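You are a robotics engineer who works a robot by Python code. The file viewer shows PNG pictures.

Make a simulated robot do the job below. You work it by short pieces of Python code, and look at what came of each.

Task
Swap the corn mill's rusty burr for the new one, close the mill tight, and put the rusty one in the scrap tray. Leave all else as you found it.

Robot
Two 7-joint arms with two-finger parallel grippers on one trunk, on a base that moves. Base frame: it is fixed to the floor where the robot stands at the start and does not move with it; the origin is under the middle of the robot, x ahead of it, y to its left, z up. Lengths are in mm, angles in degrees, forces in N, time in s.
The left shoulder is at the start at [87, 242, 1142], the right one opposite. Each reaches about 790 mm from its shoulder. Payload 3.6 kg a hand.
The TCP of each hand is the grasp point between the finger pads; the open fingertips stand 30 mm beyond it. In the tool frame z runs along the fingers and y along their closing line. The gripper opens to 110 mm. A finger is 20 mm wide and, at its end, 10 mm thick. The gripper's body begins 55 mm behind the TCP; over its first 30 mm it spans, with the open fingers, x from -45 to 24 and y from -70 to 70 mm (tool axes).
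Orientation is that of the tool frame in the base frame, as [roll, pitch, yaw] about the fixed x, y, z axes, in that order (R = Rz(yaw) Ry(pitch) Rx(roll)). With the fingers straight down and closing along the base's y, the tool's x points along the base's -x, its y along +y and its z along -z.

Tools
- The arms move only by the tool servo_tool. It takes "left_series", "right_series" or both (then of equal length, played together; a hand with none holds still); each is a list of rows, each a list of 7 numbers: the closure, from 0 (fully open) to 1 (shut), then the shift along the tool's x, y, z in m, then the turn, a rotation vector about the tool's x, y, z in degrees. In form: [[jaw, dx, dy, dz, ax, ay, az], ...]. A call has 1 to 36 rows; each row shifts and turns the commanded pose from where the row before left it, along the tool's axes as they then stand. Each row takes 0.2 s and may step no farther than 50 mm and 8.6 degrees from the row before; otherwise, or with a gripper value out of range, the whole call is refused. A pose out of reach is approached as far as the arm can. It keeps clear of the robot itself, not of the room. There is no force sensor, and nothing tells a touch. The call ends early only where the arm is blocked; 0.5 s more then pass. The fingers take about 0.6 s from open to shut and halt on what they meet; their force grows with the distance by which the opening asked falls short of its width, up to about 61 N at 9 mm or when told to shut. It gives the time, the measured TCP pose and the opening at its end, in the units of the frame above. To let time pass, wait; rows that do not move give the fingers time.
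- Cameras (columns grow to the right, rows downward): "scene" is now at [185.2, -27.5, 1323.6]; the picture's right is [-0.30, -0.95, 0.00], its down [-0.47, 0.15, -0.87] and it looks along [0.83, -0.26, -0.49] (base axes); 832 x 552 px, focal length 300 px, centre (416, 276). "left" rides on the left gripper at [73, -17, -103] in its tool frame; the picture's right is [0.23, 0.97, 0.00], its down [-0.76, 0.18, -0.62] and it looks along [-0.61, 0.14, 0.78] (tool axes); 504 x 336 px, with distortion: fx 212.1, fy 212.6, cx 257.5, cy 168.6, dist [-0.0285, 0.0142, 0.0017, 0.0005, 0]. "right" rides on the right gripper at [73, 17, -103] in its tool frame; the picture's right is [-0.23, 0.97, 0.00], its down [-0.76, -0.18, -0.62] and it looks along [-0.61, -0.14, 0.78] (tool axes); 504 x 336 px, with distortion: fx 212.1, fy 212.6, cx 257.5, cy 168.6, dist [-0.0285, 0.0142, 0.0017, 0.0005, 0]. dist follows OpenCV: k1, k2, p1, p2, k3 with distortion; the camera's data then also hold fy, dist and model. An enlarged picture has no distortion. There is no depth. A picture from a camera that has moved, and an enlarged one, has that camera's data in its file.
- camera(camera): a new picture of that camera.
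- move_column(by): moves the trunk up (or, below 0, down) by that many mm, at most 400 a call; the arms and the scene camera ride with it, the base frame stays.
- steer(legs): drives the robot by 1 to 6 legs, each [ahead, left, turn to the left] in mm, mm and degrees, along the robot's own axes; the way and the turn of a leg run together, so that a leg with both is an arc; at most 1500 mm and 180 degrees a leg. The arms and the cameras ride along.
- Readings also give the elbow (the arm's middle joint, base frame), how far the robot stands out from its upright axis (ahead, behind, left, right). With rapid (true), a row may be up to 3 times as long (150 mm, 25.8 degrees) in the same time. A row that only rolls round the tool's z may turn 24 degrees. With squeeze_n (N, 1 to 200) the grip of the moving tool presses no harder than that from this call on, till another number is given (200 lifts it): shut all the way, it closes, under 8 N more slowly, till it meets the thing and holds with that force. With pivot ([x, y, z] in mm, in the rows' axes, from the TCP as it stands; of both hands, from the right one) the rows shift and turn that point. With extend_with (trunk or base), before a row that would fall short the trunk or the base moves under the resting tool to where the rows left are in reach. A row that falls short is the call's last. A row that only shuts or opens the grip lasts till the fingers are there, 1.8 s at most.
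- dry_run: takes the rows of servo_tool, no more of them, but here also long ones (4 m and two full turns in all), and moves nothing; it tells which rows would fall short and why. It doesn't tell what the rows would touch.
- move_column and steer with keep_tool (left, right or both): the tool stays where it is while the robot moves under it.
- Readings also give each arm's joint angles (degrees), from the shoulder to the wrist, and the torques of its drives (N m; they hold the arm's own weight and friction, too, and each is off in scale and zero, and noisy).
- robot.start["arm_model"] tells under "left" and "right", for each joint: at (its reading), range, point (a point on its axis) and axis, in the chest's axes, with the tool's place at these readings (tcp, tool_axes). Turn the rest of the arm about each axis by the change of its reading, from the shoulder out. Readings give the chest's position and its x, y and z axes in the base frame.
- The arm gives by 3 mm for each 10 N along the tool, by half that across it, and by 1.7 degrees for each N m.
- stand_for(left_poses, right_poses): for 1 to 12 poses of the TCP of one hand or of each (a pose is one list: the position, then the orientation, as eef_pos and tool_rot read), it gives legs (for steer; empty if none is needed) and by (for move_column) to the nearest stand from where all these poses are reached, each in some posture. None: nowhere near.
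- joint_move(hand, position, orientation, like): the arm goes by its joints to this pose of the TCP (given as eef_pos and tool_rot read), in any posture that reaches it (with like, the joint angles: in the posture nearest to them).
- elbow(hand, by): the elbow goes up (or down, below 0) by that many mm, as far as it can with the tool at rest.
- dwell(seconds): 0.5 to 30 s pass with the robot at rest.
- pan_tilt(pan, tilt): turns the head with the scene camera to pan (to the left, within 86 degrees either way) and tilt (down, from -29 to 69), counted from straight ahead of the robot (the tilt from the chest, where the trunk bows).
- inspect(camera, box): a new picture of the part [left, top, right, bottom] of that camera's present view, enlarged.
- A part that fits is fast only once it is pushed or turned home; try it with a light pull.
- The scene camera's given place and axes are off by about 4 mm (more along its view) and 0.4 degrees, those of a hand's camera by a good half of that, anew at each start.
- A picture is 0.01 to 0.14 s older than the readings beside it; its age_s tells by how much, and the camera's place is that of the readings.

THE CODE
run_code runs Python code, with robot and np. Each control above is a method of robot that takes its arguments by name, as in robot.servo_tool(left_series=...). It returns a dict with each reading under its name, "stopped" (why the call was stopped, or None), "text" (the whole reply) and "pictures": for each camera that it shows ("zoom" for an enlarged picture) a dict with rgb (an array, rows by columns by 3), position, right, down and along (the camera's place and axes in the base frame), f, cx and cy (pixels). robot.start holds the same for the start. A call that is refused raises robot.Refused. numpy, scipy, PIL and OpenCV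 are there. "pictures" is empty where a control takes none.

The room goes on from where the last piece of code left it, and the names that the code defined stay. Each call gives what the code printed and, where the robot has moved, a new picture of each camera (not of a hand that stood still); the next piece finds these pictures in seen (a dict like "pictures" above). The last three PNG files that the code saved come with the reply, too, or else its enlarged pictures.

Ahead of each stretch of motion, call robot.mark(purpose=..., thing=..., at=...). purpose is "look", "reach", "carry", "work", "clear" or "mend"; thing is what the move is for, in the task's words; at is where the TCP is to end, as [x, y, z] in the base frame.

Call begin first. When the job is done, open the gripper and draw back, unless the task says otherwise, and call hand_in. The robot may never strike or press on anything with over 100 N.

Request:
begin()

```text
The code runs in /workdir/runs/start0.
t: 0.0
left_eef_pos: [399.7, 242.6, 1132.4]
left_tool_rot: [180.0, 0.0, -180.0]
left_gripper_width: 109.9
left_joint angles: [132.3, 55.8, -91.9, 118.0, 163.7, -128.8, 111.3]
left_joint torques: [10.93, -3.55, 4.87, -2.16, 0.03, -0.06, 0.12]
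left_elbow: [256.3, 482.3, 1245.9]
right_eef_pos: [384.3, -147.6, 1065.1]
right_tool_rot: [179.9, 0.0, -179.9]
right_gripper_width: 110.0
right_joint angles: [125.5, 41.8, -94.1, 124.4, -103.1, 109.5, -133.4]
right_joint torques: [12.62, -0.52, 6.36, -2.55, 0.03, 0.03, 0.05]
right_elbow: [316.8, -426.0, 1243.1]
trunk travel left (down, up): [-258.0, 505.0]
robot x, y, heading: [4.1, -1.3, -0.0]
stands out: [455.0, 281.0, 547.0, 491.0]
chest position: [67.7, -0.5, 1145.8]
chest axes: [[0.9822, 0.0, -0.1878], [0.0, 1.0, 0.0], [0.1878, 0.0, 0.9822]]
head pan, tilt: [-17.5, 29.2]
at 0 s; pictures: scene, right, left
```

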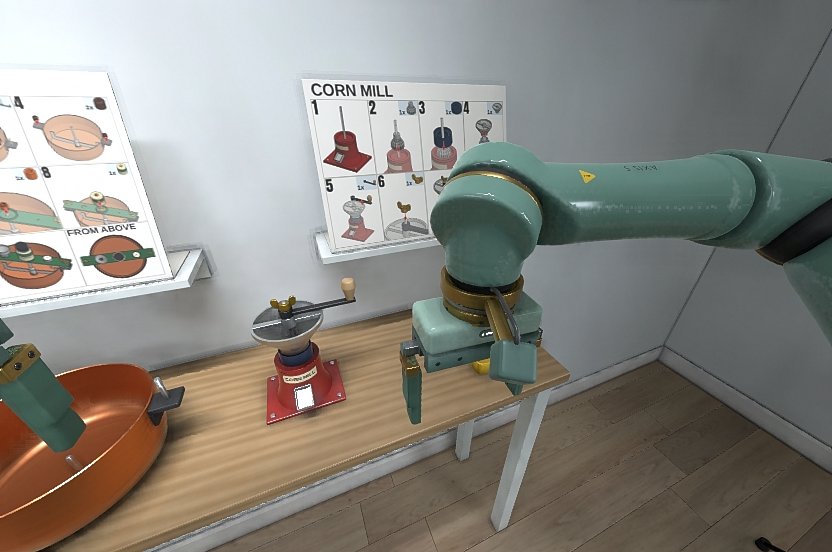

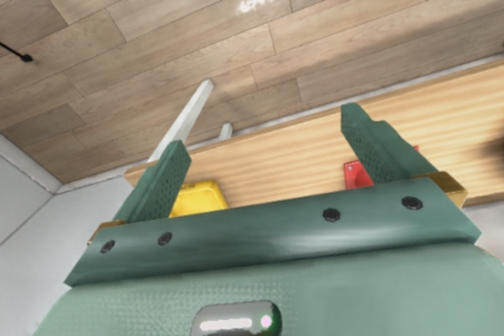

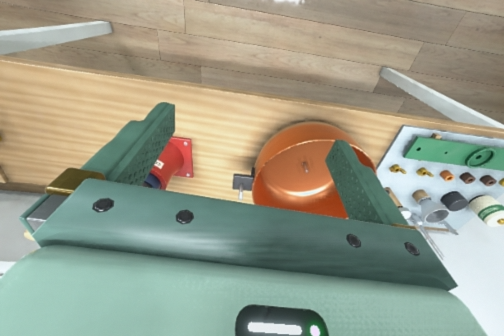

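```python
import os
print(os.getcwd(), os.listdir('.'))
print({k:(v if k not in('pictures','arm_model') else '...') for k,v in robot.start.items()})
print(robot.start['arm_model'])
r=robot.inspect(camera='scene', box=[295,70,515,260])
r=robot.inspect(camera='scene', box=[230,260,390,440])
```

```text
/workdir/runs/start0 ['now.json', '.link', '.new', '.mark', '.shown', 'printed.txt', 'pics']
{'stopped': None, 'text': 't: 0.0\nleft_eef_pos: [399.7, 242.6, 1132.4]\nleft_tool_rot: [180.0, 0.0, -180.0]\nleft_gripper_width: 109.9\nleft_joint angles: [132.3, 55.8, -91.9, 118.0, 163.7, -128.8, 111.3]\nleft_joint torques: [10.93, -3.55, 4.87, -2.16, 0.03, -0.06, 0.12]\nleft_elbow: [256.3, 482.3, 1245.9]\nright_eef_pos: [384.3, -147.6, 1065.1]\nright_tool_rot: [179.9, 0.0, -179.9]\nright_gripper_width: 110.0\nright_joint angles: [125.5, 41.8, -94.1, 124.4, -103.1, 109.5, -133.4]\nright_joint torques: [12.62, -0.52, 6.36, -2.55, 0.03, 0.03, 0.05]\nright_elbow: [316.8, -426.0, 1243.1]\ntrunk travel left (down, up): [-258.0, 505.0]\nrobot x, y, heading: [4.1, -1.3, -0.0]\nstands out: [455.0, 281.0, 547.0, 491.0]\nchest position: [67.7, -0.5, 1145.8]\nchest axes: [[0.9822, 0.0, -0.1878], [0.0, 1.0, 0.0], [0.1878, 0.0, 0.9822]]\nhead pan, tilt: [-17.5, 29.2]', 't': 0.0, 'left_eef_pos': [399.7, 242.6, 1132.4], 'left_tool_rot': [180.0, 0.0, -180.0], 'left_gripper_width': 109.9, 'left_joint angles': [132.3, 55.8, -91.9, 118.0, 163.7, -128.8, 111.3], 'left_joint torques': [10.93, -3.55, 4.87, -2.16, 0.03, -0.06, 0.12], 'left_elbow': [256.3, 482.3, 1245.9], 'right_eef_pos': [384.3, -147.6, 1065.1], 'right_tool_rot': [179.9, 0.0, -179.9], 'right_gripper_width': 110.0, 'right_joint angles': [125.5, 41.8, -94.1, 124.4, -103.1, 109.5, -133.4], 'right_joint torques': [12.62, -0.52, 6.36, -2.55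, 0.03, 0.03, 0.05], 'right_elbow': [316.8, -426.0, 1243.1], 'trunk travel left (down, up)': [-258.0, 505.0], 'robot x, y, heading': [4.1, -1.3, -0.0], 'stands out': [455.0, 281.0, 547.0, 491.0], 'chest position': [67.7, -0.5, 1145.8], 'chest axes': [[0.9822, 0.0, -0.1878], [0.0, 1.0, 0.0], [0.1878, 0.0, 0.9822]], 'head pan, tilt': [-17.5, 29.2], 'pictures': '...', 'arm_model': '...'}
{'left': {'at': [132.34, 55.79, -91.87, 118.01, 163.69, -128.77, 111.26], 'range': [[-66.0, 170.0], [-23.0, 147.0], [-147.0, 147.0], [2.0, 144.0], [-164.0, 164.0], [-164.0, 164.0], [-172.0, 172.0]], 'point': [[19.3, 173.6, 0.2], [19.3, 241.7, 0.2], [58.2, 319.1, 35.7], [167.4, 483.3, 133.9], [220.2, 415.4, 178.0], [291.4, 242.2, 235.3], [301.7, 242.2, 181.2]], 'axis': [[0.0, -1.0, 0.0], [-0.6739, 0.0, 0.7388], [-0.4153, -0.827, -0.3789], [0.6536, 0.0184, -0.7566], [-0.3635, 0.8844, -0.2926], [-0.8865, 0.3137, 0.3402], [-0.1872, 0.0, 0.9823]], 'slides': [False, False, False, False, False, False, False], 'tcp': [327.0, 242.2, 48.6], 'tool_axes': [[-0.9823, -0.0004, -0.1872], [-0.0004, 1.0, -0.0001], [0.1872, 0.0, -0.9823]]}, 'right': {'at': [125.54, 41.85, -94.13, 124.39, -103.07, 109.48, -133.41], 'range': [[-66.0, 170.0], [-23.0, 147.0], [-147.0, 147.0], [2.0, 144.0], [-164.0, 164.0], [-164.0, 164.0], [-172.0, 172.0]], 'point': [[19.3, -173.7, 0.2], [19.3, -241.8, 0.2], [76.1, -304.2, 40.7], [225.4, -428.2, 144.9], [262.4, -340.8, 163.2], [289.6, -147.0, 168.4], [299.9, -147.0, 114.3]], 'axis': [[0.0, -1.0, 0.0], [0.5817, 0.0, -0.8134], [0.6059, -0.6671, 0.4333], [-0.5411, 0.0536, 0.8392], [0.139, 0.9899, 0.0264], [-0.524, 0.5951, -0.6093], [0.1875, -0.0001, -0.9823]], 'slides': [False, False, False, False, False, False, False], 'tcp': [325.3, -147.0, -18.3], 'tool_axes': [[-0.9823, 0.0001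, -0.1875], [0.0001, 1.0, -0.0001], [0.1875, -0.0001, -0.9823]]}}
at 0 s; pictures: 002_zoom.png, 003_zoom.png
```

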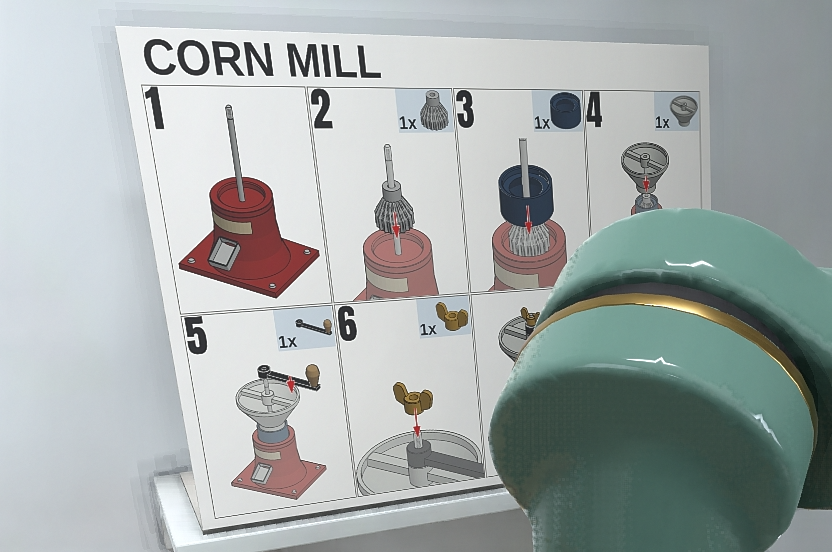

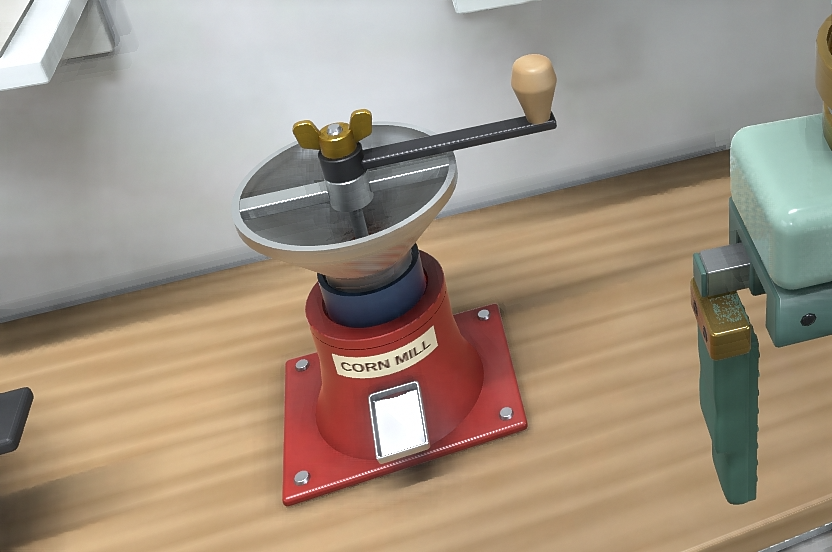

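```python
r=robot.inspect(camera='left', box=[370,110,504,250])
r=robot.inspect(camera='right', box=[110,130,290,250])
r=robot.inspect(camera='scene', box=[400,310,580,430])
```

```text
at 0 s; pictures: 004_zoom.png, 005_zoom.png, 006_zoom.png
```

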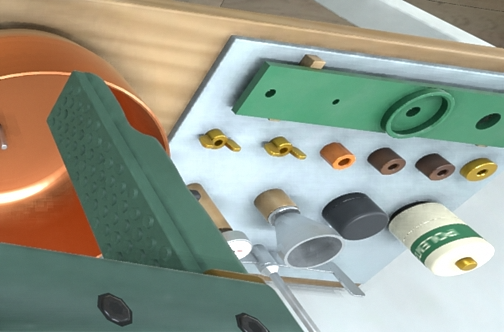

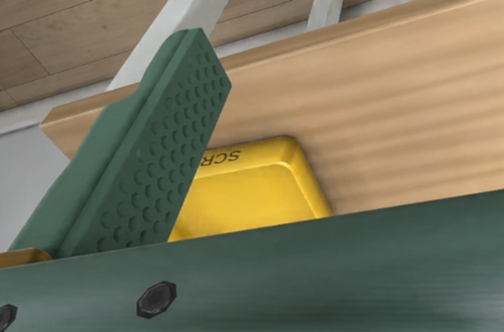

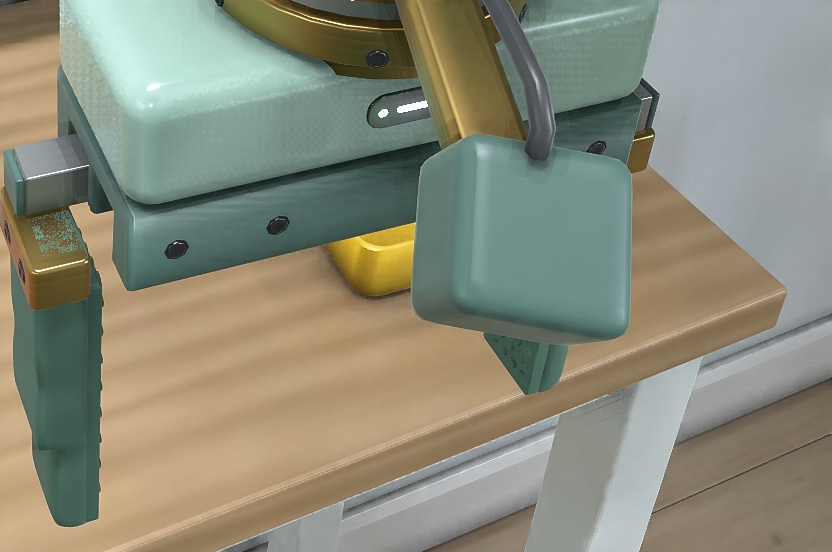

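```python
import cv2, json
from scipy.spatial.transform import Rotation as Rot
from PIL import Image
np.set_printoptions(precision=1, suppress=True, linewidth=160)
P0=robot.start['pictures']
for k,v in P0.items(): print(k,{a:b for a,b in v.items() if a!='rgb'})
def ray(p,u,v):
    if p.get('dist') is not None and np.any(np.array(p['dist'])!=0):
        K=np.array([[p['f'],0,p['cx']],[0,p.get('fy',p['f']),p['cy']],[0,0,1.]])
        x,y=cv2.undistortPoints(np.array([[[u,v]]],float),K,np.array(p['dist'],float))[0,0]
    else:
        x=(u-p['cx'])/p['f']; y=(v-p['cy'])/p.get('fy',p['f'])
    d=np.array(p['along'])+x*np.array(p['right'])+y*np.array(p['down'])
    return np.array(p['position'],float), d/np.linalg.norm(d)
def onz(p,u,v,z):
    o,d=ray(p,u,v); return o+d*(z-o[2])/d[2]
def tri(*obs):
    A=np.zeros((3,3));b=np.zeros(3);rs=[]
    for p,u,v in obs:
        o,d=ray(p,u,v);M=np.eye(3)-np.outer(d,d);A+=M;b+=M@o;rs.append((o,M))
    X=np.linalg.solve(A,b)
    return X,[round(float(np.linalg.norm(M@(X-o))),1) for o,M in rs]
def proj(p,X):
    X=np.atleast_2d(np.array(X,float))-np.array(p['position'])
    c=np.stack([X@np.array(p['right']),X@np.array(p['down']),X@np.array(p['along'])],1)
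    K=np.array([[p['f'],0,p['cx']],[0,p.get('fy',p['f']),p['cy']],[0,0,1.]])
    dist=np.array(p.get('dist') if p.get('dist') is not None else [0,0,0,0,0],float)
    return cv2.projectPoints(c.reshape(-1,1,3),np.zeros(3),np.zeros(3),K,dist)[0].reshape(-1,2)
def zoom(cam,box):
    return robot.inspect(camera=cam,box=[int(b) for b in box])['pictures']['zoom']
zs=zoom('scene',[230,260,390,440]); zl=zoom('left',[130,120,220,200]); zr=zoom('right',[320,130,440,210])
print({a:b for a,b in zs.items() if a!='rgb'})
```

```text
scene {'position': array([ 185.2,  -27.5, 1323.6]), 'right': array([-0.3, -1. ,  0. ]), 'down': array([-0.5,  0.1, -0.9]), 'along': array([ 0.8, -0.3, -0.5]), 'f': 299.5, 'cx': 416.0, 'cy': 276.0, 'age_s': 0.032}
right {'position': array([ 311.8, -130.1, 1170.2]), 'right': array([0.2, 1. , 0. ]), 'down': array([ 0.8, -0.2,  0.6]), 'along': array([ 0.6, -0.1, -0.8]), 'f': 212.1, 'cx': 257.5, 'cy': 168.6, 'fy': 212.6, 'dist': array([-0.,  0.,  0.,  0.,  0.]), 'model': 'radial', 'age_s': 0.038}
left {'position': array([ 325.7,  224.1, 1235.5]), 'right': array([-0.2,  1. , -0. ]), 'down': array([0.8, 0.2, 0.6]), 'along': array([ 0.6,  0.1, -0.8]), 'f': 212.1, 'cx': 257.5, 'cy': 168.6, 'fy': 212.6, 'dist': array([-0.,  0.,  0.,  0.,  0.]), 'model': 'radial', 'age_s': 0.05}
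{'position': array([ 185.2,  -27.5, 1323.6]), 'right': array([-0.3, -1. ,  0. ]), 'down': array([-0.5,  0.1, -0.9]), 'along': array([ 0.8, -0.3, -0.5]), 'f': 918.5, 'cx': 741.1, 'cy': 49.1, 'age_s': 0.032}
at 0 s; pictures: 007_zoom.png, 008_zoom.png, 009_zoom.png
```

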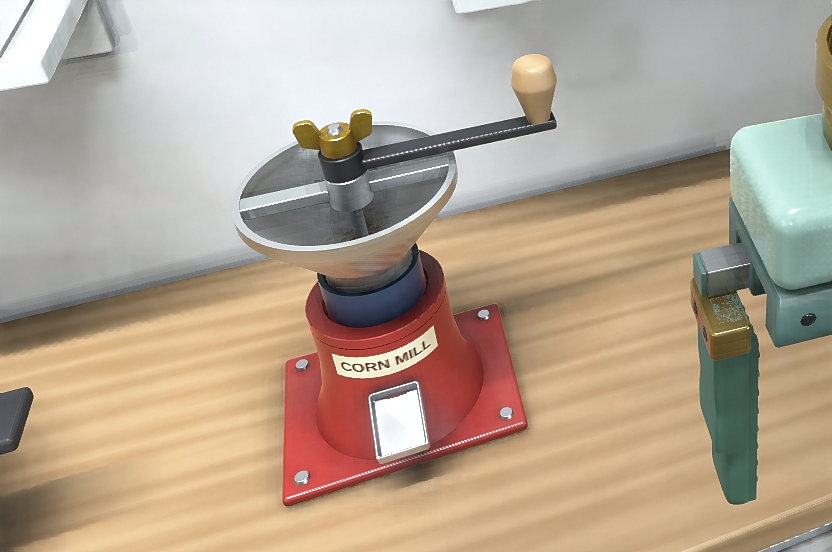

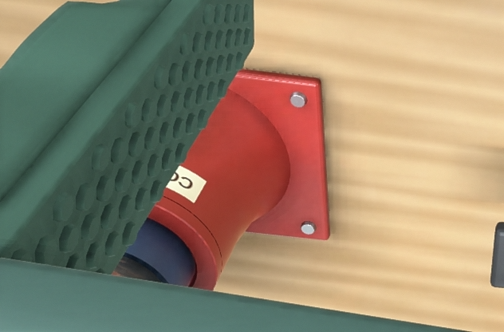

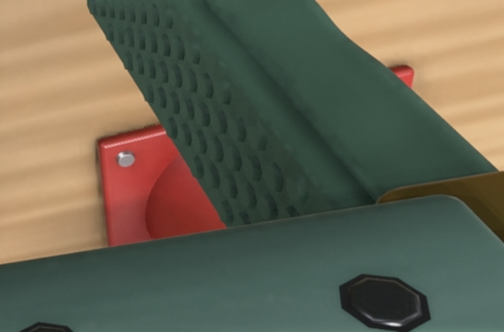

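```python
FL,e=tri((zs,302,478),(zl,297.5,100));print(FL,e)
BL,e=tri((zs,302,364),(zl,307.5,228.5));print(BL,e)
FR,e=tri((zs,505.5,413),(zr,125.5,159));print(FR,e)
z=(FL[2]+BL[2]+FR[2])/3
for u,v in [(302,478),(302,364),(505.5,413),(484,314)]: print(onz(zs,u,v,z))
c=np.mean([onz(zs,u,v,z) for u,v in [(302,478),(302,364),(505.5,413),(484,314)]],0);print(c)
# heights on axis
def onaxis(p,u,v,c):
    o,d=ray(p,u,v); t=((c[:2]-o[:2])@d[:2])/(d[:2]@d[:2]); return o+t*d
for n,(u,v) in dict(top=(334,129),crankhub=(341,160),hub=(348,185)).items(): print(n,onaxis(zs,u,v,c))
S=P0['scene']
for u,v in [(570,373),(300,481),(100,530),(262,346),(411,311),(480,372)]: print((u,v),onz(S,u,v,z-10))
```

```text
[614.6 120.8 817.4] [0.7, 0.7]
[708.5 129.  819. ] [0.3, 0.3]
[624.9  -2.9 819.7] [1.4, 1.4]
[612.6 120.4 818.7]
[708.4 129.1 818.7]
[624.   -2.8 818.7]
[718.8   4.8 818.7]
[666.   62.9 818.7]
top [ 666.    62.7 1030.3]
crankhub [ 665.9   63.3 1008.9]
hub [665.9  63.  990.8]
(570, 373) [ 537.5 -498.4  808.7]
(300, 481) [483.9  71.  808.7]
(100, 530) [501.2 336.5 808.7]
(262, 346) [838.1 167.9 808.7]
(411, 311) [ 868.3 -227.2  808.7]
(480, 372) [ 600.3 -308.3  808.7]
at 0 s; pictures: none, as the robot has not moved
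```

```python
R0=np.diag([-1.,1,-1])
def Rz(a): return Rot.from_euler('z',a,degrees=True).as_matrix()
def down(yaw): return Rz(yaw)@R0
def rpy2R(r): return Rot.from_euler('xyz',r,degrees=True).as_matrix()
def R2rpy(R): return Rot.from_matrix(R).as_euler('xyz',degrees=True)
last=robot.start
CMD={h:[np.array(last[h+'_eef_pos'],float),rpy2R(last[h+'_tool_rot'])] for h in('left','right')}
JAW={'left':0.,'right':0.}
def meas(h): return np.array(last[h+'_eef_pos'],float),rpy2R(last[h+'_tool_rot'])
def yawof(R): return np.degrees(np.arctan2(-R[1,0],-R[0,0]))
def jaw(w): return float(np.clip(1-w/110.,0,1))
def rows_from(h,poses,start=None):
    p,R=start if start is not None else CMD[h]; rows=[]
    for q,Q,j in poses:
        d=R.T@(np.array(q)-p)/1000; a=Rot.from_matrix(R.T@Q).as_rotvec(degrees=True)
        rows.append([float(j),*map(float,d),*map(float,a)]); p,R=np.array(q,float),Q
    return rows
def seg(p0,R0_,j0,p1,R1,j1,n=None,v=42,w=7.5,ease=True):
    p0=np.array(p0,float);p1=np.array(p1,float)
    rv=Rot.from_matrix(R0_.T@R1).as_rotvec(); ang=np.degrees(np.linalg.norm(rv)); L=np.linalg.norm(p1-p0)
    if n is None: n=max(1,int(np.ceil(max(L/v,ang/w)*(1.3 if ease else 1))))
    out=[]
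    for k in range(1,n+1):
        s=k/n
        if ease: s=0.45*s+0.55*(3*s*s-2*s**3)
        out.append((p0+s*(p1-p0),R0_@Rot.from_rotvec(rv*s).as_matrix(),j0+(j1-j0)*s))
    return out
def show(r,hs=('left','right')):
    print('t',r['t'],'stopped',r['stopped'])
    for h in hs:
        R=rpy2R(r[h+'_tool_rot'])
        print(h,np.array(r[h+'_eef_pos']),'rot',r[h+'_tool_rot'],'yaw %.1f'%yawof(R),'w',r[h+'_gripper_width'],'cmd',CMD[h][0],'%.1f'%yawof(CMD[h][1]))
        print('   q',r[h+'_joint angles'],'tq',r[h+'_joint torques'],'elb',r[h+'_elbow'])
    print('chest',r['chest position'],'base',r['robot x, y, heading'])
def run(left=None,right=None,quiet=False,**kw):
    global last
    a={}; P={'left':left,'right':right}
    n=max(len(v) for v in P.values() if v)
    for h,v in P.items():
        if v:
            v=list(v)+[v[-1]]*(n-len(v)); P[h]=v; a[h+'_series']=rows_from(h,v)
    r=robot.servo_tool(**a,**kw); last=r
    for h,v in P.items():
        if v:
            CMD[h]=[np.array(v[-1][0],float),v[-1][1]]; JAW[h]=v[-1][2]
            if r['stopped']: CMD[h]=list(meas(h))
    if not quiet or r['stopped']: show(r,[h for h in P if P[h]])
    return r
def to(h,p,R=None,j=None,**kw):
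    return seg(CMD[h][0],CMD[h][1],JAW[h],p,CMD[h][1] if R is None else R,JAW[h] if j is None else j,**kw)
def dry(left=None,right=None,start=None):
    a={}
    if left: a['left_series']=rows_from('left',left,start)
    if right: a['right_series']=rows_from('right',right,start)
    r=robot.dry_run(**a); print(r['text']); return r
tgt=[400,-400,1010]
pth=to('right',tgt,down(0))
dry(right=pth)
robot.mark(purpose='look',thing='new burr, scrap tray and poster hidden behind the right arm',at=tgt)
r=run(right=pth)
print(r['text'])
```

```text
right hand would fall short: row 8, 9 (row 8: joint 3, 7 at its end (1 is at the shoulder); short by 7.0 mm and 0.0 degrees; another posture of the arm reaches the last pose; with extend_with the robot looks for a place from which the rows are in reach)
t 2.4 stopped None
right [ 397.1 -374.9 1018. ] rot [179.9, -0.1, -179.9] yaw 0.1 w 110.0 cmd [ 400. -400. 1010.] -0.0
   q [162.0, 74.2, -145.4, 121.9, -108.8, 104.9, -173.2] tq [8.34, -8.85, 6.94, -1.89, -0.07, 0.08, 0.08] elb [159.2, -537.7, 1218.0]
chest [68.7, -1.0, 1144.1] base [4.1, -1.3, -0.0]
t: 2.4
left_eef_pos: [399.7, 242.5, 1132.4]
left_tool_rot: [180.0, 0.0, -180.0]
left_gripper_width: 109.9
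left_joint angles: [132.7, 55.8, -91.9, 117.9, 164.0, -129.0, 111.4]
left_joint torques: [11.4, -3.56, 5.19, -2.36, 0.04, -0.02, 0.03]
left_elbow: [256.3, 482.3, 1245.9]
right_eef_pos: [397.1, -374.9, 1018.0]
right_tool_rot: [179.9, -0.1, -179.9]
right_gripper_width: 110.0
right_joint angles: [162.0, 74.2, -145.4, 121.9, -108.8, 104.9, -173.2]
right_joint torques: [8.34, -8.85, 6.94, -1.89, -0.07, 0.08, 0.08]
right_elbow: [159.2, -537.7, 1218.0]
right hand out of reach, approached as far as the arm can: row 8 (row 8: joint 3, 7 at its end (1 is at the shoulder); short by 8.0 mm and 0.0 degrees)
right joints allow a turn about the tool's z of: [350.0, 0.0]
trunk travel left (down, up): [-258.0, 505.0]
robot x, y, heading: [4.1, -1.3, -0.0]
stands out: [455.0, 281.0, 547.0, 611.0]
chest position: [68.7, -1.0, 1144.1]
chest axes: [[0.9819, -0.0002, -0.1892], [0.0001, 1.0, -0.0001], [0.1892, 0.0001, 0.9819]]
head pan, tilt: [-17.5, 29.2]
at 2 s; pictures: scene, right
```

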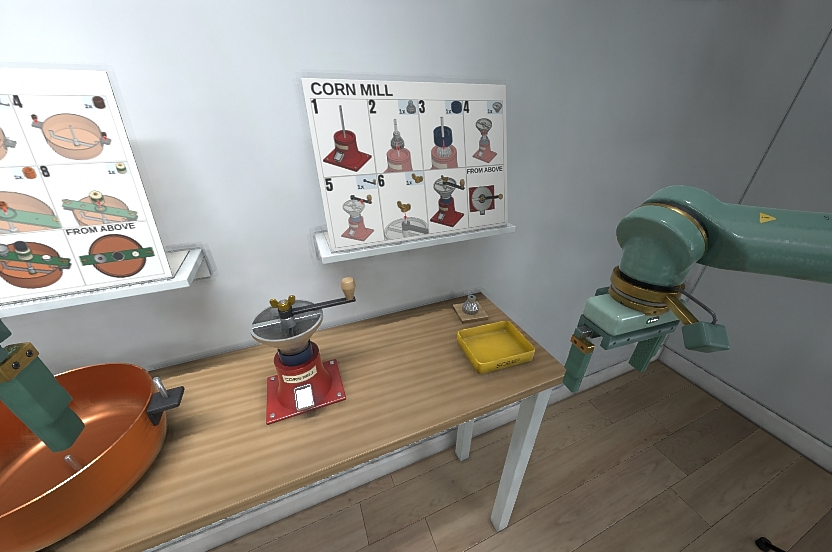

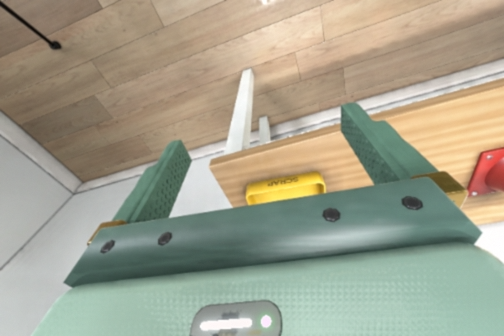

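```python
CMD['right']=list(meas('right'))
S1=seen['scene']
za=zoom('scene',[365,95,510,175]); zb=zoom('scene',[370,165,510,245]); zc=zoom('scene',[430,280,560,385])
```

```text
at 2 s; pictures: 013_zoom.png, 014_zoom.png, 015_zoom.png
```

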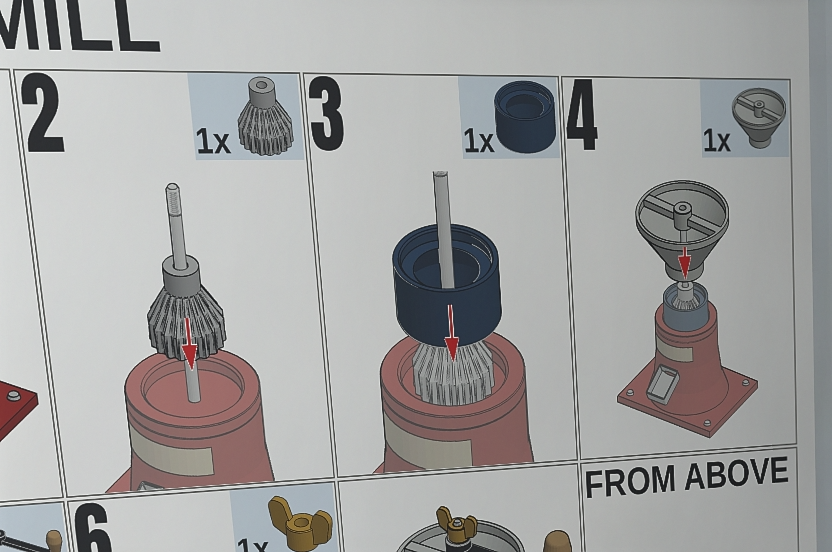

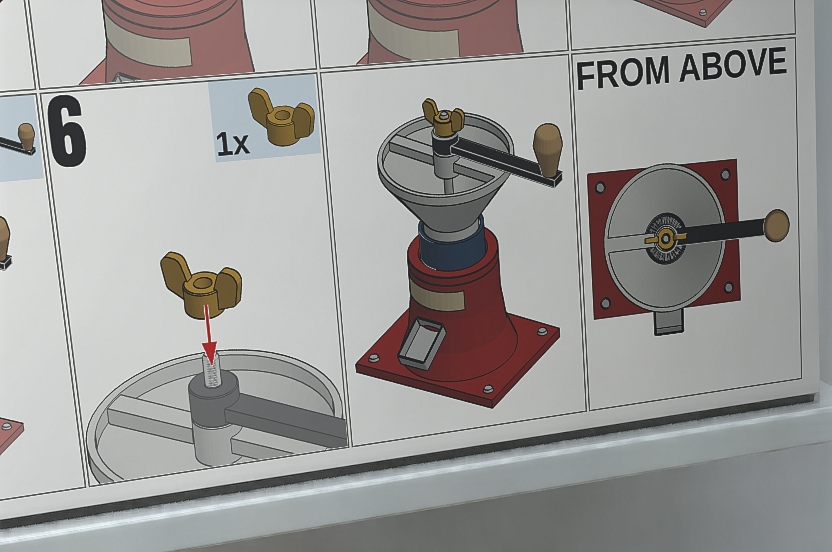

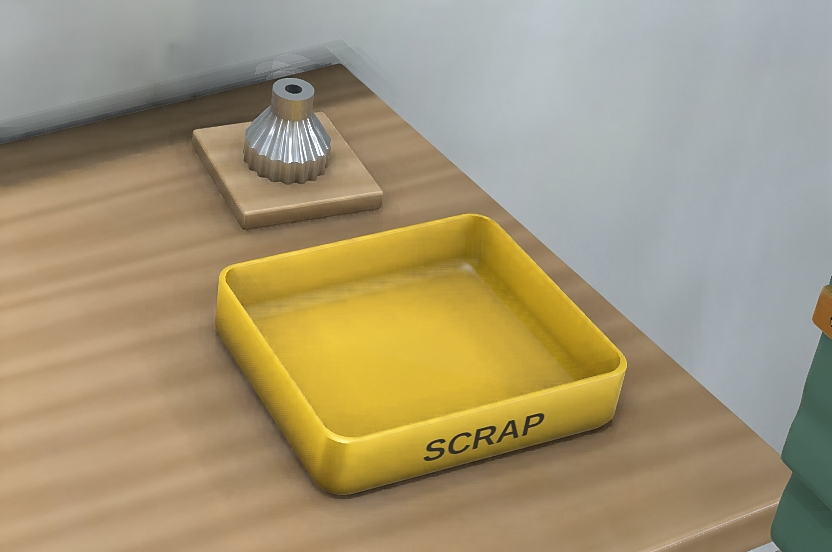

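```python
zd=zoom('scene',[240,270,365,350]); ze=zoom('scene',[440,285,500,325]); zf=zoom('scene',[310,98,425,175])
```

```text
at 2 s; pictures: 016_zoom.png, 017_zoom.png, 018_zoom.png
```

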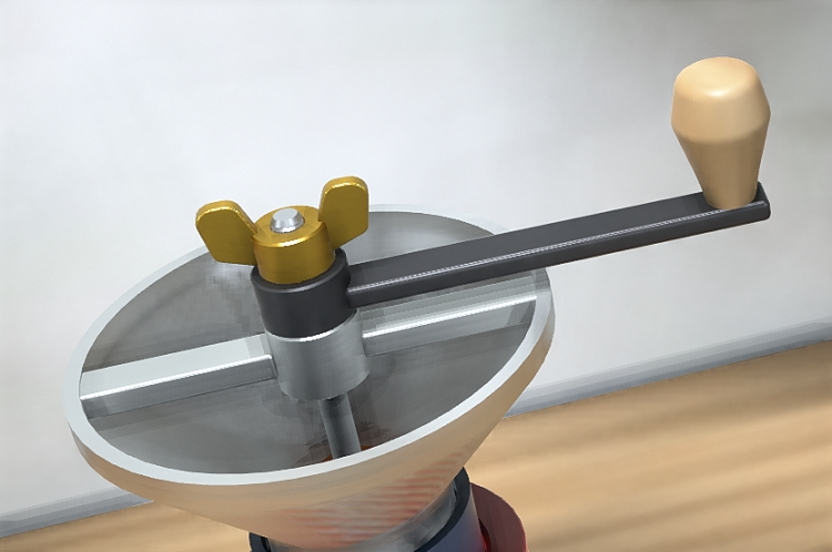

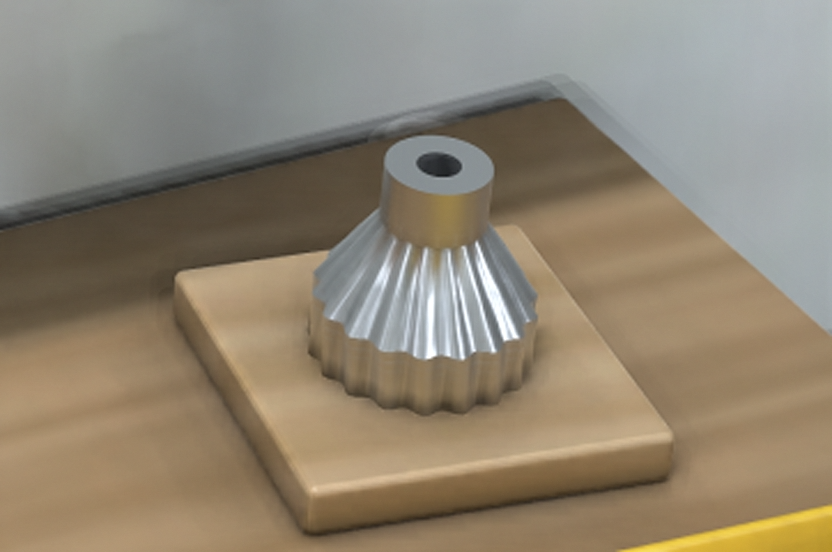

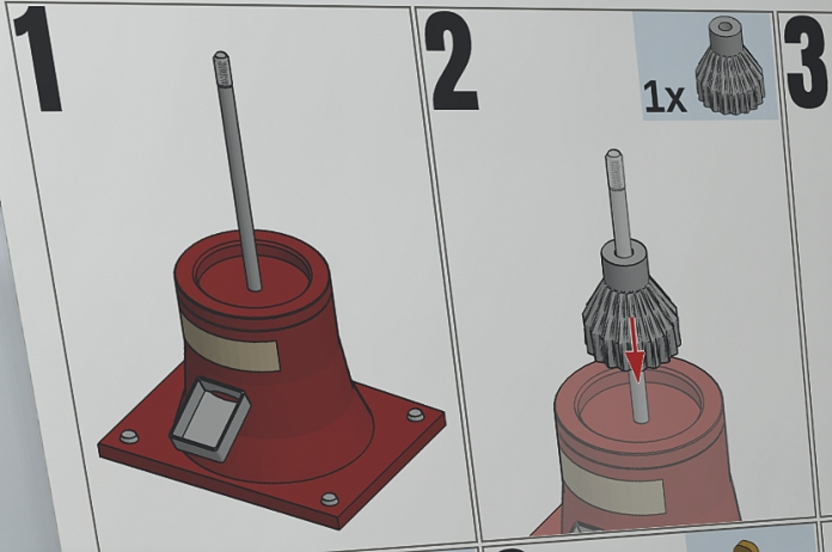

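```python
from scipy.optimize import least_squares
AX=np.array([666.,63.])
def fitcircle(p,pts,z=None,cxy=None,x0=None):
    # horizontal circle; fixed z -> (cx,cy,r); fixed axis -> (z,r)
    if z is not None:
        Q=np.array([onz(p,u,v,z)[:2] for u,v in pts])
        f=lambda x:np.linalg.norm(Q-x[:2],axis=1)-x[2]
        s=least_squares(f,[*Q.mean(0),10]); return s.x,np.abs(s.fun).max()
    f=lambda x:np.array([np.linalg.norm(onz(p,u,v,x[0])[:2]-cxy)-x[1] for u,v in pts])
    s=least_squares(f,x0); return s.x,np.abs(s.fun).max()
def circ(c,z,r,n=72):
    t=np.linspace(0,2*np.pi,n+1); return np.stack([c[0]+r*np.cos(t),c[1]+r*np.sin(t),np.full(n+1,z)],1)
def overlay(p,curves,name,scale=1,cols=None):
    im=np.ascontiguousarray(p['rgb']).copy()
    if scale!=1: im=cv2.resize(im,None,fx=scale,fy=scale,interpolation=cv2.INTER_CUBIC)
    for i,cv_ in enumerate(curves):
        uv=(proj(p,cv_)+0.5)*scale-0.5
        col=(cols or [(255,0,0),(0,255,0),(0,128,255),(255,0,255),(255,255,0),(0,255,255)])[i%(len(cols) if cols else 6)]
        if len(uv)==1: cv2.drawMarker(im,tuple(int(round(x)) for x in uv[0]),col,cv2.MARKER_CROSS,12,1)
        else: cv2.polylines(im,[np.round(uv*16).astype(np.int32)],False,col,1,cv2.LINE_AA,4)
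    Image.fromarray(im).save(name)
print(zd['rgb'].shape, zd['f'], zd['position'])
print('shaft top',onaxis(zd,286,214,AX))
print('hopper rim',fitcircle(zd,[(64,405),(100,310),(250,485),(150,475),(400,452),(500,385),(552,300),(400,204),(500,228)],cxy=AX,x0=[990,60]))
print('nut top',fitcircle(zd,[(253,232),(270,244),(290,244),(310,236),(326,220),(290,205)],cxy=AX,x0=[1025,10]))
print('crank hub top',fitcircle(zd,[(251,273),(270,288),(300,289),(330,277),(346,258)],cxy=AX,x0=[1015,12]))
print('crank hub bot',fitcircle(zd,[(266,328),(285,338),(310,337),(340,325),(356,308)],cxy=AX,x0=[1000,12]))
print('hopper hub bot',fitcircle(zd,[(280,390),(300,400),(325,399),(350,390),(368,372)],cxy=AX,x0=[985,12]))
print('ring top',fitcircle(zs,[(318,277),(335,291),(360,294),(390,286),(412,268),(419,252)],cxy=AX,x0=[930,30]))
print('ring low',fitcircle(zs,[(326,310),(345,325),(370,327),(400,315),(425,290)],cxy=AX,x0=[910,30]))
print('body top',fitcircle(zs,[(306,308),(320,334),(360,346),(400,337),(435,305),(444,275)],cxy=AX,x0=[910,40]))
for zz in (1010,1020,1030,1040): print(zz,'wings',onz(zd,215,205,zz),onz(zd,345,180,zz),'arm end',onz(zd,765,193,zz),'knob',onz(zd,718,80,zz+25))
print('tray',[onz(zc,u,v,808+30) for u,v in [(218,268),(480,211),(630,363),(335,443)]])
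print('board',[onz(ze,u,v,808+10) for u,v in [(175,270),(520,225),(675,432),(312,490)]], onz(ze,310,533,808))
for zz in (860,865,870,875): print(zz,onz(ze,439,164,zz),fitcircle(ze,[(384,162),(494,167),(437,135),(440,194)],z=zz))
print(fitcircle(ze,[(309,350),(345,390),(425,414),(465,411),(520,385),(537,355)],z=818))
```

```text
(552, 832, 3) 1993.6 [ 185.8  -27.5 1322.2]
shaft top [ 666.1   62.5 1032.1]
hopper rim (array([994.4,  61.4]), np.float64(1.5055046357500927))
nut top (array([1028.8,    9.2]), np.float64(1.1229225446152995))
crank hub top (array([1016.1,   11.5]), np.float64(0.8848566266907731))
crank hub bot (array([1000.6,   11.5]), np.float64(0.40791562159381733))
hopper hub bot (array([980.2,  11.8]), np.float64(0.2513751903128352))
ring top (array([932.1,  29.3]), np.float64(1.426618982766346))
ring low (array([906.7,  30. ]), np.float64(0.6201253133353859))
body top (array([903. ,  41.2]), np.float64(1.686167738014987))
1010 wings [ 713.5   88.7 1010. ] [ 716.2   54.4 1010. ] arm end [ 673.2  -59.8 1010. ] knob [ 697.6  -52.  1035. ]
1020 wings [ 696.6   85.  1020. ] [ 699.2   51.8 1020. ] arm end [ 657.6  -58.8 1020. ] knob [ 679.8  -51.1 1045. ]
1030 wings [ 679.7   81.3 1030. ] [ 682.2   49.1 1030. ] arm end [ 642.   -57.7 1030. ] knob [ 661.9  -50.3 1055. ]
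1040 wings [ 662.8   77.5 1040. ] [ 665.2   46.5 1040. ] arm end [ 626.4  -56.7 1040. ] knob [ 644.1  -49.4 1065. ]
tray [array([ 712.8, -301.4,  838. ]), array([ 713.8, -444.2,  838. ]), array([ 599.6, -447.2,  838. ]), array([ 596.1, -301.3,  838. ])]
board [array([ 848.9, -349. ,  818. ]), array([ 842.2, -427.4,  818. ]), array([ 766. , -422.2,  818. ]), array([ 770.7, -344.3,  818. ])] [ 769.8 -344.3  808. ]
860 [ 812.4 -388.7  860. ] (array([ 812.3, -388.7,   11.1]), np.float64(0.025301961508660042))
865 [ 805.6 -384.8  865. ] (array([ 805.5, -384.8,   10.9]), np.float64(0.025028249271171532))
870 [ 798.8 -380.9  870. ] (array([ 798.7, -380.9,   10.8]), np.float64(0.024754537029304302))
875 [ 792. -377.  875.] (array([ 792. , -377. ,   10.7]), np.float64(0.024480824785584332))
(array([ 808.4, -386.6,   23.5]), np.float64(0.5637856083562234))
at 2 s; pictures: none, as the robot has not moved
```

```python
AM=robot.start['arm_model']
def chest(r=None):
    r=r or last
    return np.array(r['chest position'],float),np.array(r['chest axes'],float).T
def fk(h,q,ch=None,pts=False):
    m=AM[h]; R=np.eye(3); t=np.zeros(3); P=[]
    for i in range(7):
        a=np.array(m['axis'][i]);a=a/np.linalg.norm(a); p=np.array(m['point'][i])
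        P.append(R@p+t)
        Ri=Rot.from_rotvec(a*np.radians(q[i]-m['at'][i])).as_matrix()
        t=R@(p-Ri@p)+t; R=R@Ri
    c,C=ch or chest()
    pos=C@(R@np.array(m['tcp'])+t)+c; RR=C@R@np.array(m['tool_axes']).T
    return (pos,RR,[C@x+c for x in P]) if pts else (pos,RR)
def ik(h,p,R,q0,ch=None,wc=0.0):
    lo,hi=np.array(AM[h]['range']).T; q0=np.clip(np.array(q0,float),lo+.01,hi-.01)
    def f(q):
        a,A=fk(h,q,ch)
        return np.r_[a-p,Rot.from_matrix(R.T@A).as_rotvec()*300,0.01*(q-q0),wc*((q-(lo+hi)/2)/(hi-lo)*2)**3]
    s=least_squares(f,q0,bounds=(lo,hi)); return s.x,np.linalg.norm(s.fun[:6])
def tilt(theta,phi):
    th,ph=np.radians([theta,phi])
    z=np.array([np.sin(th)*np.cos(ph),np.sin(th)*np.sin(ph),-np.cos(th)]); x=np.array([np.cos(th)*np.cos(ph),np.cos(th)*np.sin(ph),np.sin(th)])
    return np.stack([x,np.cross(z,x),z],1)
for h in('left','right'): print(fk(h,last[h+'_joint angles'])[0],last[h+'_eef_pos'])
RP=[('crank',[666,63,1035],down(-90)),('hop up',[666,63,1130],down(-90)),('crank dn',[600,-60,840],down(-90)),('hop dn',[690,-170,895],down(-90)),
    ('ring',[660,58,930],tilt(60,35)),('ring up',[660,58,1090],tilt(60,35)),('ring dn',[600,-200,845],tilt(60,20)),('scrap',[645,-374,870],tilt(60,0)),('new',[795,-386,865],tilt(60,-10))]
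LP=[('nut',[666,63,1047],down(a)) for a in (-270,-180,-90,0,60)]
c0,C0=chest()
for dx,dy,dz in [(130,0,0),(170,0,0),(200,-20,0)]:
    ch=(c0+[dx,dy,dz],C0); print('--',dx,dy,dz)
    q=robot.start['right_joint angles']
    for n,p,R in RP:
        q,e=ik('right',np.array(p),R,q,ch,wc=1); print('R',n,q,round(e,1),fk('right',q,ch,True)[2][3])
    q=robot.start['left_joint angles']
    for n,p,R in LP[::-1]:
        q,e=ik('left',np.array(p),R,q,ch,wc=1); print('L',n,q,round(e,1),fk('left',q,ch,True)[2][3])
r=robot.stand_for(left_poses=[[*p,*R2rpy(R)] for n,p,R in LP],right_poses=[[*p,*R2rpy(R)] for n,p,R in RP]); print(r['text'])
```

```text
[ 398.8  241.6 1132. ] [399.7, 242.5, 1132.4]
[ 396.6 -375.6 1018.1] [397.1, -374.9, 1018.0]
-- 130 0 0
R crank [ 115.9   -5.5  -97.5   59.8 -107.8  109.4  -61. ] 0.0 [ 515.9 -184.2 1216.6]
R hop up [ 126.7   -9.6  -98.8   48.1 -103.6  120.6  -73.7] 0.0 [ 492.1 -162.4 1268.7]
R crank dn [  96.9   20.4 -105.3   98.  -122.1   88.2  -36.9] 0.0 [ 518.6 -325.2 1112. ]
R hop dn [ 103.5   31.  -104.2   85.3 -114.2   92.4  -63.9] 0.0 [ 499.7 -379.1 1146.3]
R ring [ 115.    10.5 -120.6  107.  -164.    53.3   85. ] 41.6 [ 523.1 -275.2 1202.3]
R ring up [ 124.4   18.7 -105.7  114.8 -153.    61.6   70.7] 0.0 [ 500.1 -316.1 1254.7]
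R ring dn [  -3.6   10.3    2.5  128.1 -164.    63.   -37.3] 28.9 [ 169.1 -299.8  836.5]
R scrap [   1.2   32.8   11.1  120.  -164.    59.3   -8.9] 20.3 [ 202.  -416.4  880.3]
R new [  73.6   57.   -79.5   85.  -164.    43.3   54.8] 36.7 [ 392.6 -488.7 1056.4]
L nut [ 122.6   16.8 -104.2   81.9  144.1 -103.7  154.1] 0.0 [ 505.5  303.7 1247.3]
L nut [ 113.5   17.9  -90.7   81.9  140.4 -116.4  103.3] 0.0 [ 516.2  308.9 1207.1]
L nut [ 107.3   17.5  -81.6   81.9  139.3 -126.2   19.8] 0.0 [ 521.5  307.1 1179.2]
L nut [ 104.9   17.1  -78.    81.9  139.3 -130.3  -67.4] 0.0 [ 523.1  305.1 1168.3]
L nut [  99.4   15.6  -69.7   81.9  140.4 -141.2 -149.9] 0.0 [ 525.7  298.  1142.9]
-- 170 0 0
R crank [ 116.7   -1.6  -95.9   73.  -107.5  107.8  -50.9] 0.0 [ 557.7 -205.3 1222.6]
R hop up [ 128.2   -4.2  -95.9   63.6 -101.4  117.2  -61.7] 0.0 [ 533.5 -191.  1279.9]
R crank dn [  97.7   21.8 -107.   107.2 -124.    87.5  -28.6] 0.0 [ 556.7 -333.  1115.5]
R hop dn [ 104.5   35.4 -105.1   96.9 -115.8   91.6  -56.3] 0.0 [ 528.1 -400.8 1150.1]
R ring [ 127.2    0.5 -129.3  114.1 -164.    56.5  102.7] 50.8 [ 545.6 -223.  1262.5]
R ring up [ 130.9   17.  -109.3  122.4 -155.1   64.3   80.2] 0.0 [ 527.8 -307.8 1285.5]
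R ring dn [ -11.7    0.2    7.6  134.7 -164.    66.3  -48.7] 24.8 [ 164.3 -247.7  841.7]
R scrap [  -5.8   24.8   18.6  127.2 -164.    62.6  -17.2] 16.5 [ 204.1 -382.2  865.3]
R new [  48.    59.5  -47.4   94.7 -164.    47.7   38.8] 46.8 [ 380.2 -500.6 1011.5]
L nut [ 126.8   19.6 -106.7   93.   144.2  -98.5  158.2] 0.0 [ 534.2  319.2 1265.3]
L nut [ 116.5   21.3  -93.1   93.   141.3 -112.1  108.2] 0.0 [ 548.2  326.9 1220.4]
L nut [ 109.2   21.1  -83.4   93.   141.  -122.9   25.6] 0.0 [ 555.6  326.  1187.4]
L nut [ 106.3   20.7  -79.7   93.   141.3 -127.5  -61.2] 0.0 [ 557.8  324.1 1174.5]
L nut [ 100.9   19.4  -72.4   93.   143.1 -137.4 -144.2] 0.0 [ 561.2  318.2 1149.6]
-- 200 -20 0
R crank [ 117.1   -3.5  -94.6   76.9 -107.1  107.2  -44.7] 0.0 [ 585.7 -214.9 1224.7]
R hop up [ 128.9   -5.5  -93.9   67.8 -100.4  116.   -55.2] 0.0 [ 560.2 -203.8 1283.5]
R crank dn [  98.    18.6 -107.9  111.  -125.2   87.5  -21.4] 0.0 [ 591.3 -336.  1116.2]
R hop dn [ 105.2   35.  -105.7  103.8 -116.7   91.   -48.8] 0.0 [ 559.1 -418.9 1153. ]
R ring [ 140.6  -19.1 -136.3  116.6 -164.    57.7  128.3] 47.0 [ 522.8 -141.4 1308.3]
R ring up [ 138.3   10.2 -112.7  124.6 -154.6   64.5   90.9] 0.0 [ 542.2 -291.3 1321.1]
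R ring dn [ -18.5  -14.4    9.6  138.9 -164.    68.3  -64. ] 26.6 [ 164.  -189.9  862.2]
R scrap [  -9.8   14.8   22.7  133.2 -164.    65.5  -26.6] 21.3 [ 207.4 -353.6  851.8]
R new [  36.    59.4  -34.4  102.2 -164.    51.1   33.4] 60.6 [ 382.9 -522.9  994.3]
L nut [ 129.9   24.6 -108.3  102.6  143.7  -95.6  160.4] 0.0 [ 550.2  325.4 1275.9]
L nut [ 119.1   26.6  -94.8  102.6  141.8 -109.3  110.5] 0.0 [ 565.8  334.5 1229.4]
L nut [ 110.9   26.6  -84.8  102.6  142.1 -120.4   28.3] 0.0 [ 574.7  334.4 1194.1]
L nut [ 107.7   26.2  -80.7  102.6  142.8 -125.3  -58.3] 0.0 [ 577.7  332.7 1179.8]
L nut [ 102.1   25.1  -73.8  102.6  145.  -134.7 -141.5] 0.0 [ 581.9  327.5 1154.8]
legs: [[225.0, 75.0, 0.0]]
by: 0.0
at 2 s; pictures: scene
```

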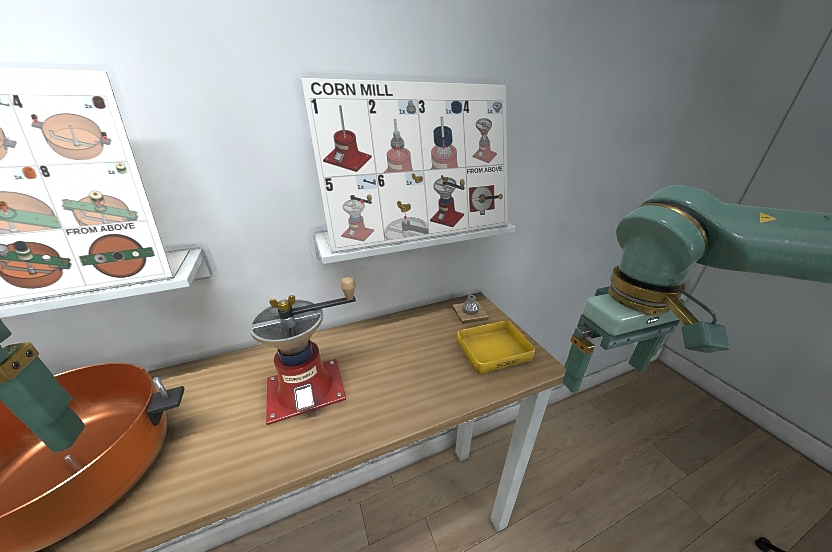

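```python
def geo(h):
    m=AM[h]; P=np.array(m['point']); A=np.array(m['axis']); A/=np.linalg.norm(A,axis=1)[:,None]
    return m,P,A
for h in ['right']:
    m,P,A=geo(h)
    print([round(float(np.degrees(np.arccos(A[i]@A[i+1]))),1) for i in range(6)])
    def ld(i,j):
        n=np.cross(A[i],A[j]); return abs((P[j]-P[i])@n)/np.linalg.norm(n)
    print([round(ld(i,i+1),1) for i in range(6)], ld(4,6), ld(0,2))
import time
def margin(h,q):
    lo,hi=np.array(AM[h]['range']).T; return np.minimum(q-lo,hi-q)
def best(h,p,R,ch,q0s):
    lo,hi=np.array(AM[h]['range']).T; out=[]
    for q0 in q0s:
        def f(q):
            a,A_=fk(h,q,ch); mg=np.minimum(q-lo,hi-q)
            return np.r_[a-p,Rot.from_matrix(R.T@A_).as_rotvec()*300,0.03*np.maximum(0,45-mg),0.001*(q-q0)]
        s=least_squares(f,np.clip(q0,lo+.1,hi-.1),bounds=(lo,hi),max_nfev=40); out.append((s.x,np.linalg.norm(s.fun[:6])))
    return out
t0=time.time()
ch=(c0+[130,0,0],C0)
for th in (45,55):
  for n,p,phs in [('ring',[660,58,925],(20,40,60)),('table',[620,-150,850],(0,30,60)),('new',[800,-386,860],(-20,0,20,40))]:
    for ph in phs:
        (q,e),(q2,e2)=best('right',np.array(p),tilt(th,ph),ch,[np.array([80,30,-80,90,-120,60,40.]),np.array([60,30,-60,90,60,-50,-40.])])
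        print(th,n,ph,q.round(),round(e,1),'|',q2.round(),round(e2,1))
print(time.time()-t0)
```

```text
[90.0, 90.0, 90.0, 90.0, 60.0, 60.0]
[np.float64(0.0), np.float64(0.1), np.float64(29.2), np.float64(29.2), np.float64(0.0), np.float64(0.0)] 0.03342449525368397 0.09731615534119029
45 ring 20 [ 113.    5. -118.  104. -155.   71.   82.] 0.0 | [ 86.  12. -90. 104.  60. -94. -75.] 0.0
45 ring 40 [ 105.   16. -109.  106. -152.   57.   59.] 0.0 | [  87.   19.  -90.  106.   60.  -71. -103.] 0.0
45 ring 60 [ 101.   21. -105.  101. -129.   41.   26.] 0.0 | [ 101.   21. -105.  101.   72.  -41. -133.] 0.0
45 table 0 [ 124.   13. -147.  124. -164.   70.  118.] 29.5 | [  63.   42.  -82.  126.   45. -103.  -65.] 0.0
45 table 30 [  63.   55.  -77.  124. -164.   61.   31.] 15.1 | [  74.   55.  -92.  126.   41.  -60. -103.] 0.0
45 table 60 [  85.   58. -101.  115. -119.   31.   -5.] 0.0 | [ 112.   48. -137.  115.   48.  -11. -139.] 0.0
45 new -20 [  97.   49. -112.   83. -155.   55.   69.] 0.0 | [ 78.  51. -82.  83.  52. -65. -92.] 0.0
45 new 0 [  92.   55. -105.   82. -139.   37.   44.] 0.0 | [  87.   56.  -96.   82.   60.  -40. -120.] 0.0
45 new 20 [  75.   56.  -77.   74. -107.   38.  -15.] 0.0 | [  76.   57.  -79.   75.   90.  -37. -172.] 5.0
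45 new 40 [ 73.  52. -70.  59. -84.  54. -65.] 0.0 | [  90.   52. -103.   59.  -54.   42.  -72.] 0.0
55 ring 20 [ 130.  -11. -139.  108. -164.   60.  122.] 0.1 | [ 81.  13. -90. 108.  45. -94. -72.] 0.0
55 ring 40 [ 103.   18. -110.  108. -164.   54.   67.] 16.2 | [ 84.  21. -92. 109.  43. -66. -97.] 0.0
55 ring 60 [  85.   26.  -91.  104. -143.   41.   23.] 0.0 | [  95.   25. -102.  104.   52.  -34. -126.] 0.0
55 table 0 [ 125.    5. -147.  123. -164.   78.  122.] 65.0 | [  56.   42.  -81.  127.   28. -101.  -65.] 0.0
55 table 30 [  18.   38.  -27.  124. -164.   61.   -5.] 25.8 | [ 63.  57. -86. 126.  21. -53. -99.] 0.0
55 table 60 [  78.   60.  -97.  114. -114.   18.   -9.] 0.0 | [  99.   56. -125.  115.   28.   -5. -131.] 0.0
55 new -20 [ 114.   38. -147.   85. -164.   47.  107.] 12.9 | [ 76.  52. -84.  87.  35. -63. -80.] 0.0
55 new 0 [  64.   56.  -68.   85. -160.   40.   41.] 0.0 | [  83.   58.  -96.   85.   34.  -34. -101.] 0.0
55 new 20 [ 75.  59. -83.  76. -98.  20. -12.] 0.0 | [  99.   57. -120.   78.   90.   -4. -172.] 4.9
55 new 40 [ 71.  54. -72.  59. -62.  44. -78.] 0.0 | [  88.   54. -104.   59.  -30.   37.  -91.] 0.0
8.057942152023315
at 2 s; pictures: none, as the robot has not moved
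```

```python
RP=[('crank',[666,63,1035],down(-90)),('hop up',[666,63,1135],down(-90)),('crank dn',[560,-60,840],down(-90)),('hop dn',[740,-130,895],down(-90)),
    ('ring',[660,58,930],tilt(55,30)),('ring up',[660,58,1090],tilt(55,30)),('ring dn',[680,-200,845],tilt(55,20)),('scrap',[650,-374,870],tilt(55,0)),('new',[795,-386,865],tilt(55,-10))]
for dx,dy,dz in [(120,0,0),(160,0,0),(140,60,0)]:
    ch=(c0+[dx,dy,dz],C0); print('--',dx,dy,dz)
    for n,p,R in RP:
        (q,e),(q2,e2)=best('right',np.array(p),R,ch,[np.array([90,20,-90,90,90,-90,-70.]),np.array([100,20,-90,90,-120,80,0.])])
        print(n,q.round(),round(e,1),fk('right',q,ch,True)[2][3].round(),'|',q2.round(),round(e2,1))
```

```text
-- 120 0 0
crank [ 101.   -8.  -70.   56.  129. -135. -157.] 0.0 [ 512. -171. 1151.] | [ 112.   -7.  -91.   56. -119.  116.  -66.] 0.0
hop up [ 115.  -13.  -70.   42.  144. -145. -155.] 0.0 [ 494. -146. 1222.] | [ 126.  -12.  -99.   42. -106.  123.  -79.] 0.0
crank dn [  69.   22.  -73.  105.  107. -125. -150.] 0.0 [ 468. -332.  991.] | [  97.   22. -107.  105. -124.   88.  -31.] 0.0
hop dn [  66.   -1.  -22.   66.   94. -164. -172.] 15.5 [ 478. -226.  984.] | [  98.   17.  -96.   61. -119.   99.  -77.] 0.0
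ring [ 83.  17. -90. 108.  43. -78. -86.] 0.0 [ 500. -308. 1048.] | [ 124.    1. -132.  106. -164.   53.  104.] 14.5
ring up [106.  17. -84. 110.  71. -85. -86.] 0.0 [ 513. -307. 1170.] | [ 129.   15. -108.  110. -143.   62.   70.] 0.0
ring dn [ 73.  56. -93. 114.  22. -49. -92.] 0.0 [ 385. -483. 1047.] | [  32.   44.  -36.  111. -164.   55.   10.] 24.8
scrap [ 80.  78. -99. 119.  20. -48. -81.] 0.0 [ 293. -542. 1102.] | [   8.   53.   -4.  117. -164.   58.   14.] 19.3
new [ 82.  55. -94.  86.  34. -48. -88.] 0.0 [ 400. -481. 1074.] | [  93.   53. -108.   84. -164.   43.   72.] 12.6
-- 160 0 0
crank [ 102.   -3.  -75.   70.  134. -131. -149.] 0.0 [ 557. -196. 1156.] | [ 112.   -2.  -90.   70. -117.  114.  -55.] 0.0
hop up [ 117.   -6.  -77.   59.  151. -138. -149.] 0.0 [ 541. -181. 1233.] | [ 127.   -5.  -93.   59. -106.  121.  -66.] 0.0
crank dn [  71.   24.  -78.  113.  107. -123. -143.] 0.0 [ 507. -342.  996.] | [  98.   22. -108.  113. -126.   87.  -22.] 0.0
hop dn [  72.   16.  -51.   76.  108. -140. -172.] 0.0 [ 524. -307. 1009.] | [ 101.   23. -101.   76. -116.   95.  -66.] 0.0
ring [ 81.  18. -90. 115.  43. -87. -80.] 0.0 [ 536. -309. 1037.] | [ 131.   -6. -135.  113. -164.   56.  115.] 21.4
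ring up [103.  17. -81. 118.  73. -96. -78.] 0.0 [ 554. -304. 1156.] | [ 131.   15. -107.  118. -146.   68.   75.] 0.0
ring dn [ 71.  59. -94. 122.  18. -54. -87.] 0.0 [ 406. -496. 1047.] | [  18.   40.  -22.  119. -164.   59.   -0.] 33.1
scrap [ 73.  83. -96. 127.  15. -50. -78.] 0.0 [ 304. -549. 1108.] | [  -4.   45.    9.  124. -164.   61.    4.] 20.3
new [ 82.  61. -95.  97.  31. -52. -82.] 0.0 [ 413. -502. 1080.] | [  88.   61. -100.   93. -164.   47.   65.] 25.6
-- 140 60 0
crank [ 101.    6.  -75.   76.  136. -133. -152.] 0.0 [ 541. -187. 1152.] | [ 112.    7.  -90.   76. -118.  115.  -59.] 0.0
hop up [ 117.    3.  -78.   66.  152. -138. -152.] 0.0 [ 527. -173. 1231.] | [ 127.    4.  -95.   66. -107.  121.  -69.] 0.0
crank dn [  66.   33.  -70.  115.  107. -126. -151.] 0.0 [ 460. -328.  988.] | [  98.   33. -108.  115. -126.   87.  -31.] 0.0
hop dn [  63.   10.  -25.   73.  104. -164. -172.] 1.6 [ 489. -223.  973.] | [ 102.   28. -102.   73. -114.   95.  -75.] 0.0
ring [ 85.  29. -93. 119.  42. -77. -84.] 0.0 [ 503. -308. 1058.] | [ 118.   18. -124.  116. -164.   58.   86.] 31.0
ring up [ 94.  26. -71. 122.  73. -96. -89.] 0.0 [ 518. -297. 1116.] | [ 129.   27. -107.  122. -146.   65.   68.] 0.0
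ring dn [ 70.  66. -91. 117.  19. -40. -97.] 0.0 [ 358. -456. 1062.] | [  17.   43.  -19.  116. -164.   58.   -1.] 1.4
scrap [ 75.  87. -96. 117.  16. -35. -87.] 0.0 [ 269. -492. 1117.] | [  -3.   54.    7.  116. -159.   53.   10.] 0.0
new [ 81.  62. -92.  86.  34. -39. -95.] 0.0 [ 387. -446. 1081.] | [  63.   61.  -67.   85. -164.   43.   49.] 1.8
at 2 s; pictures: none, as the robot has not moved
```

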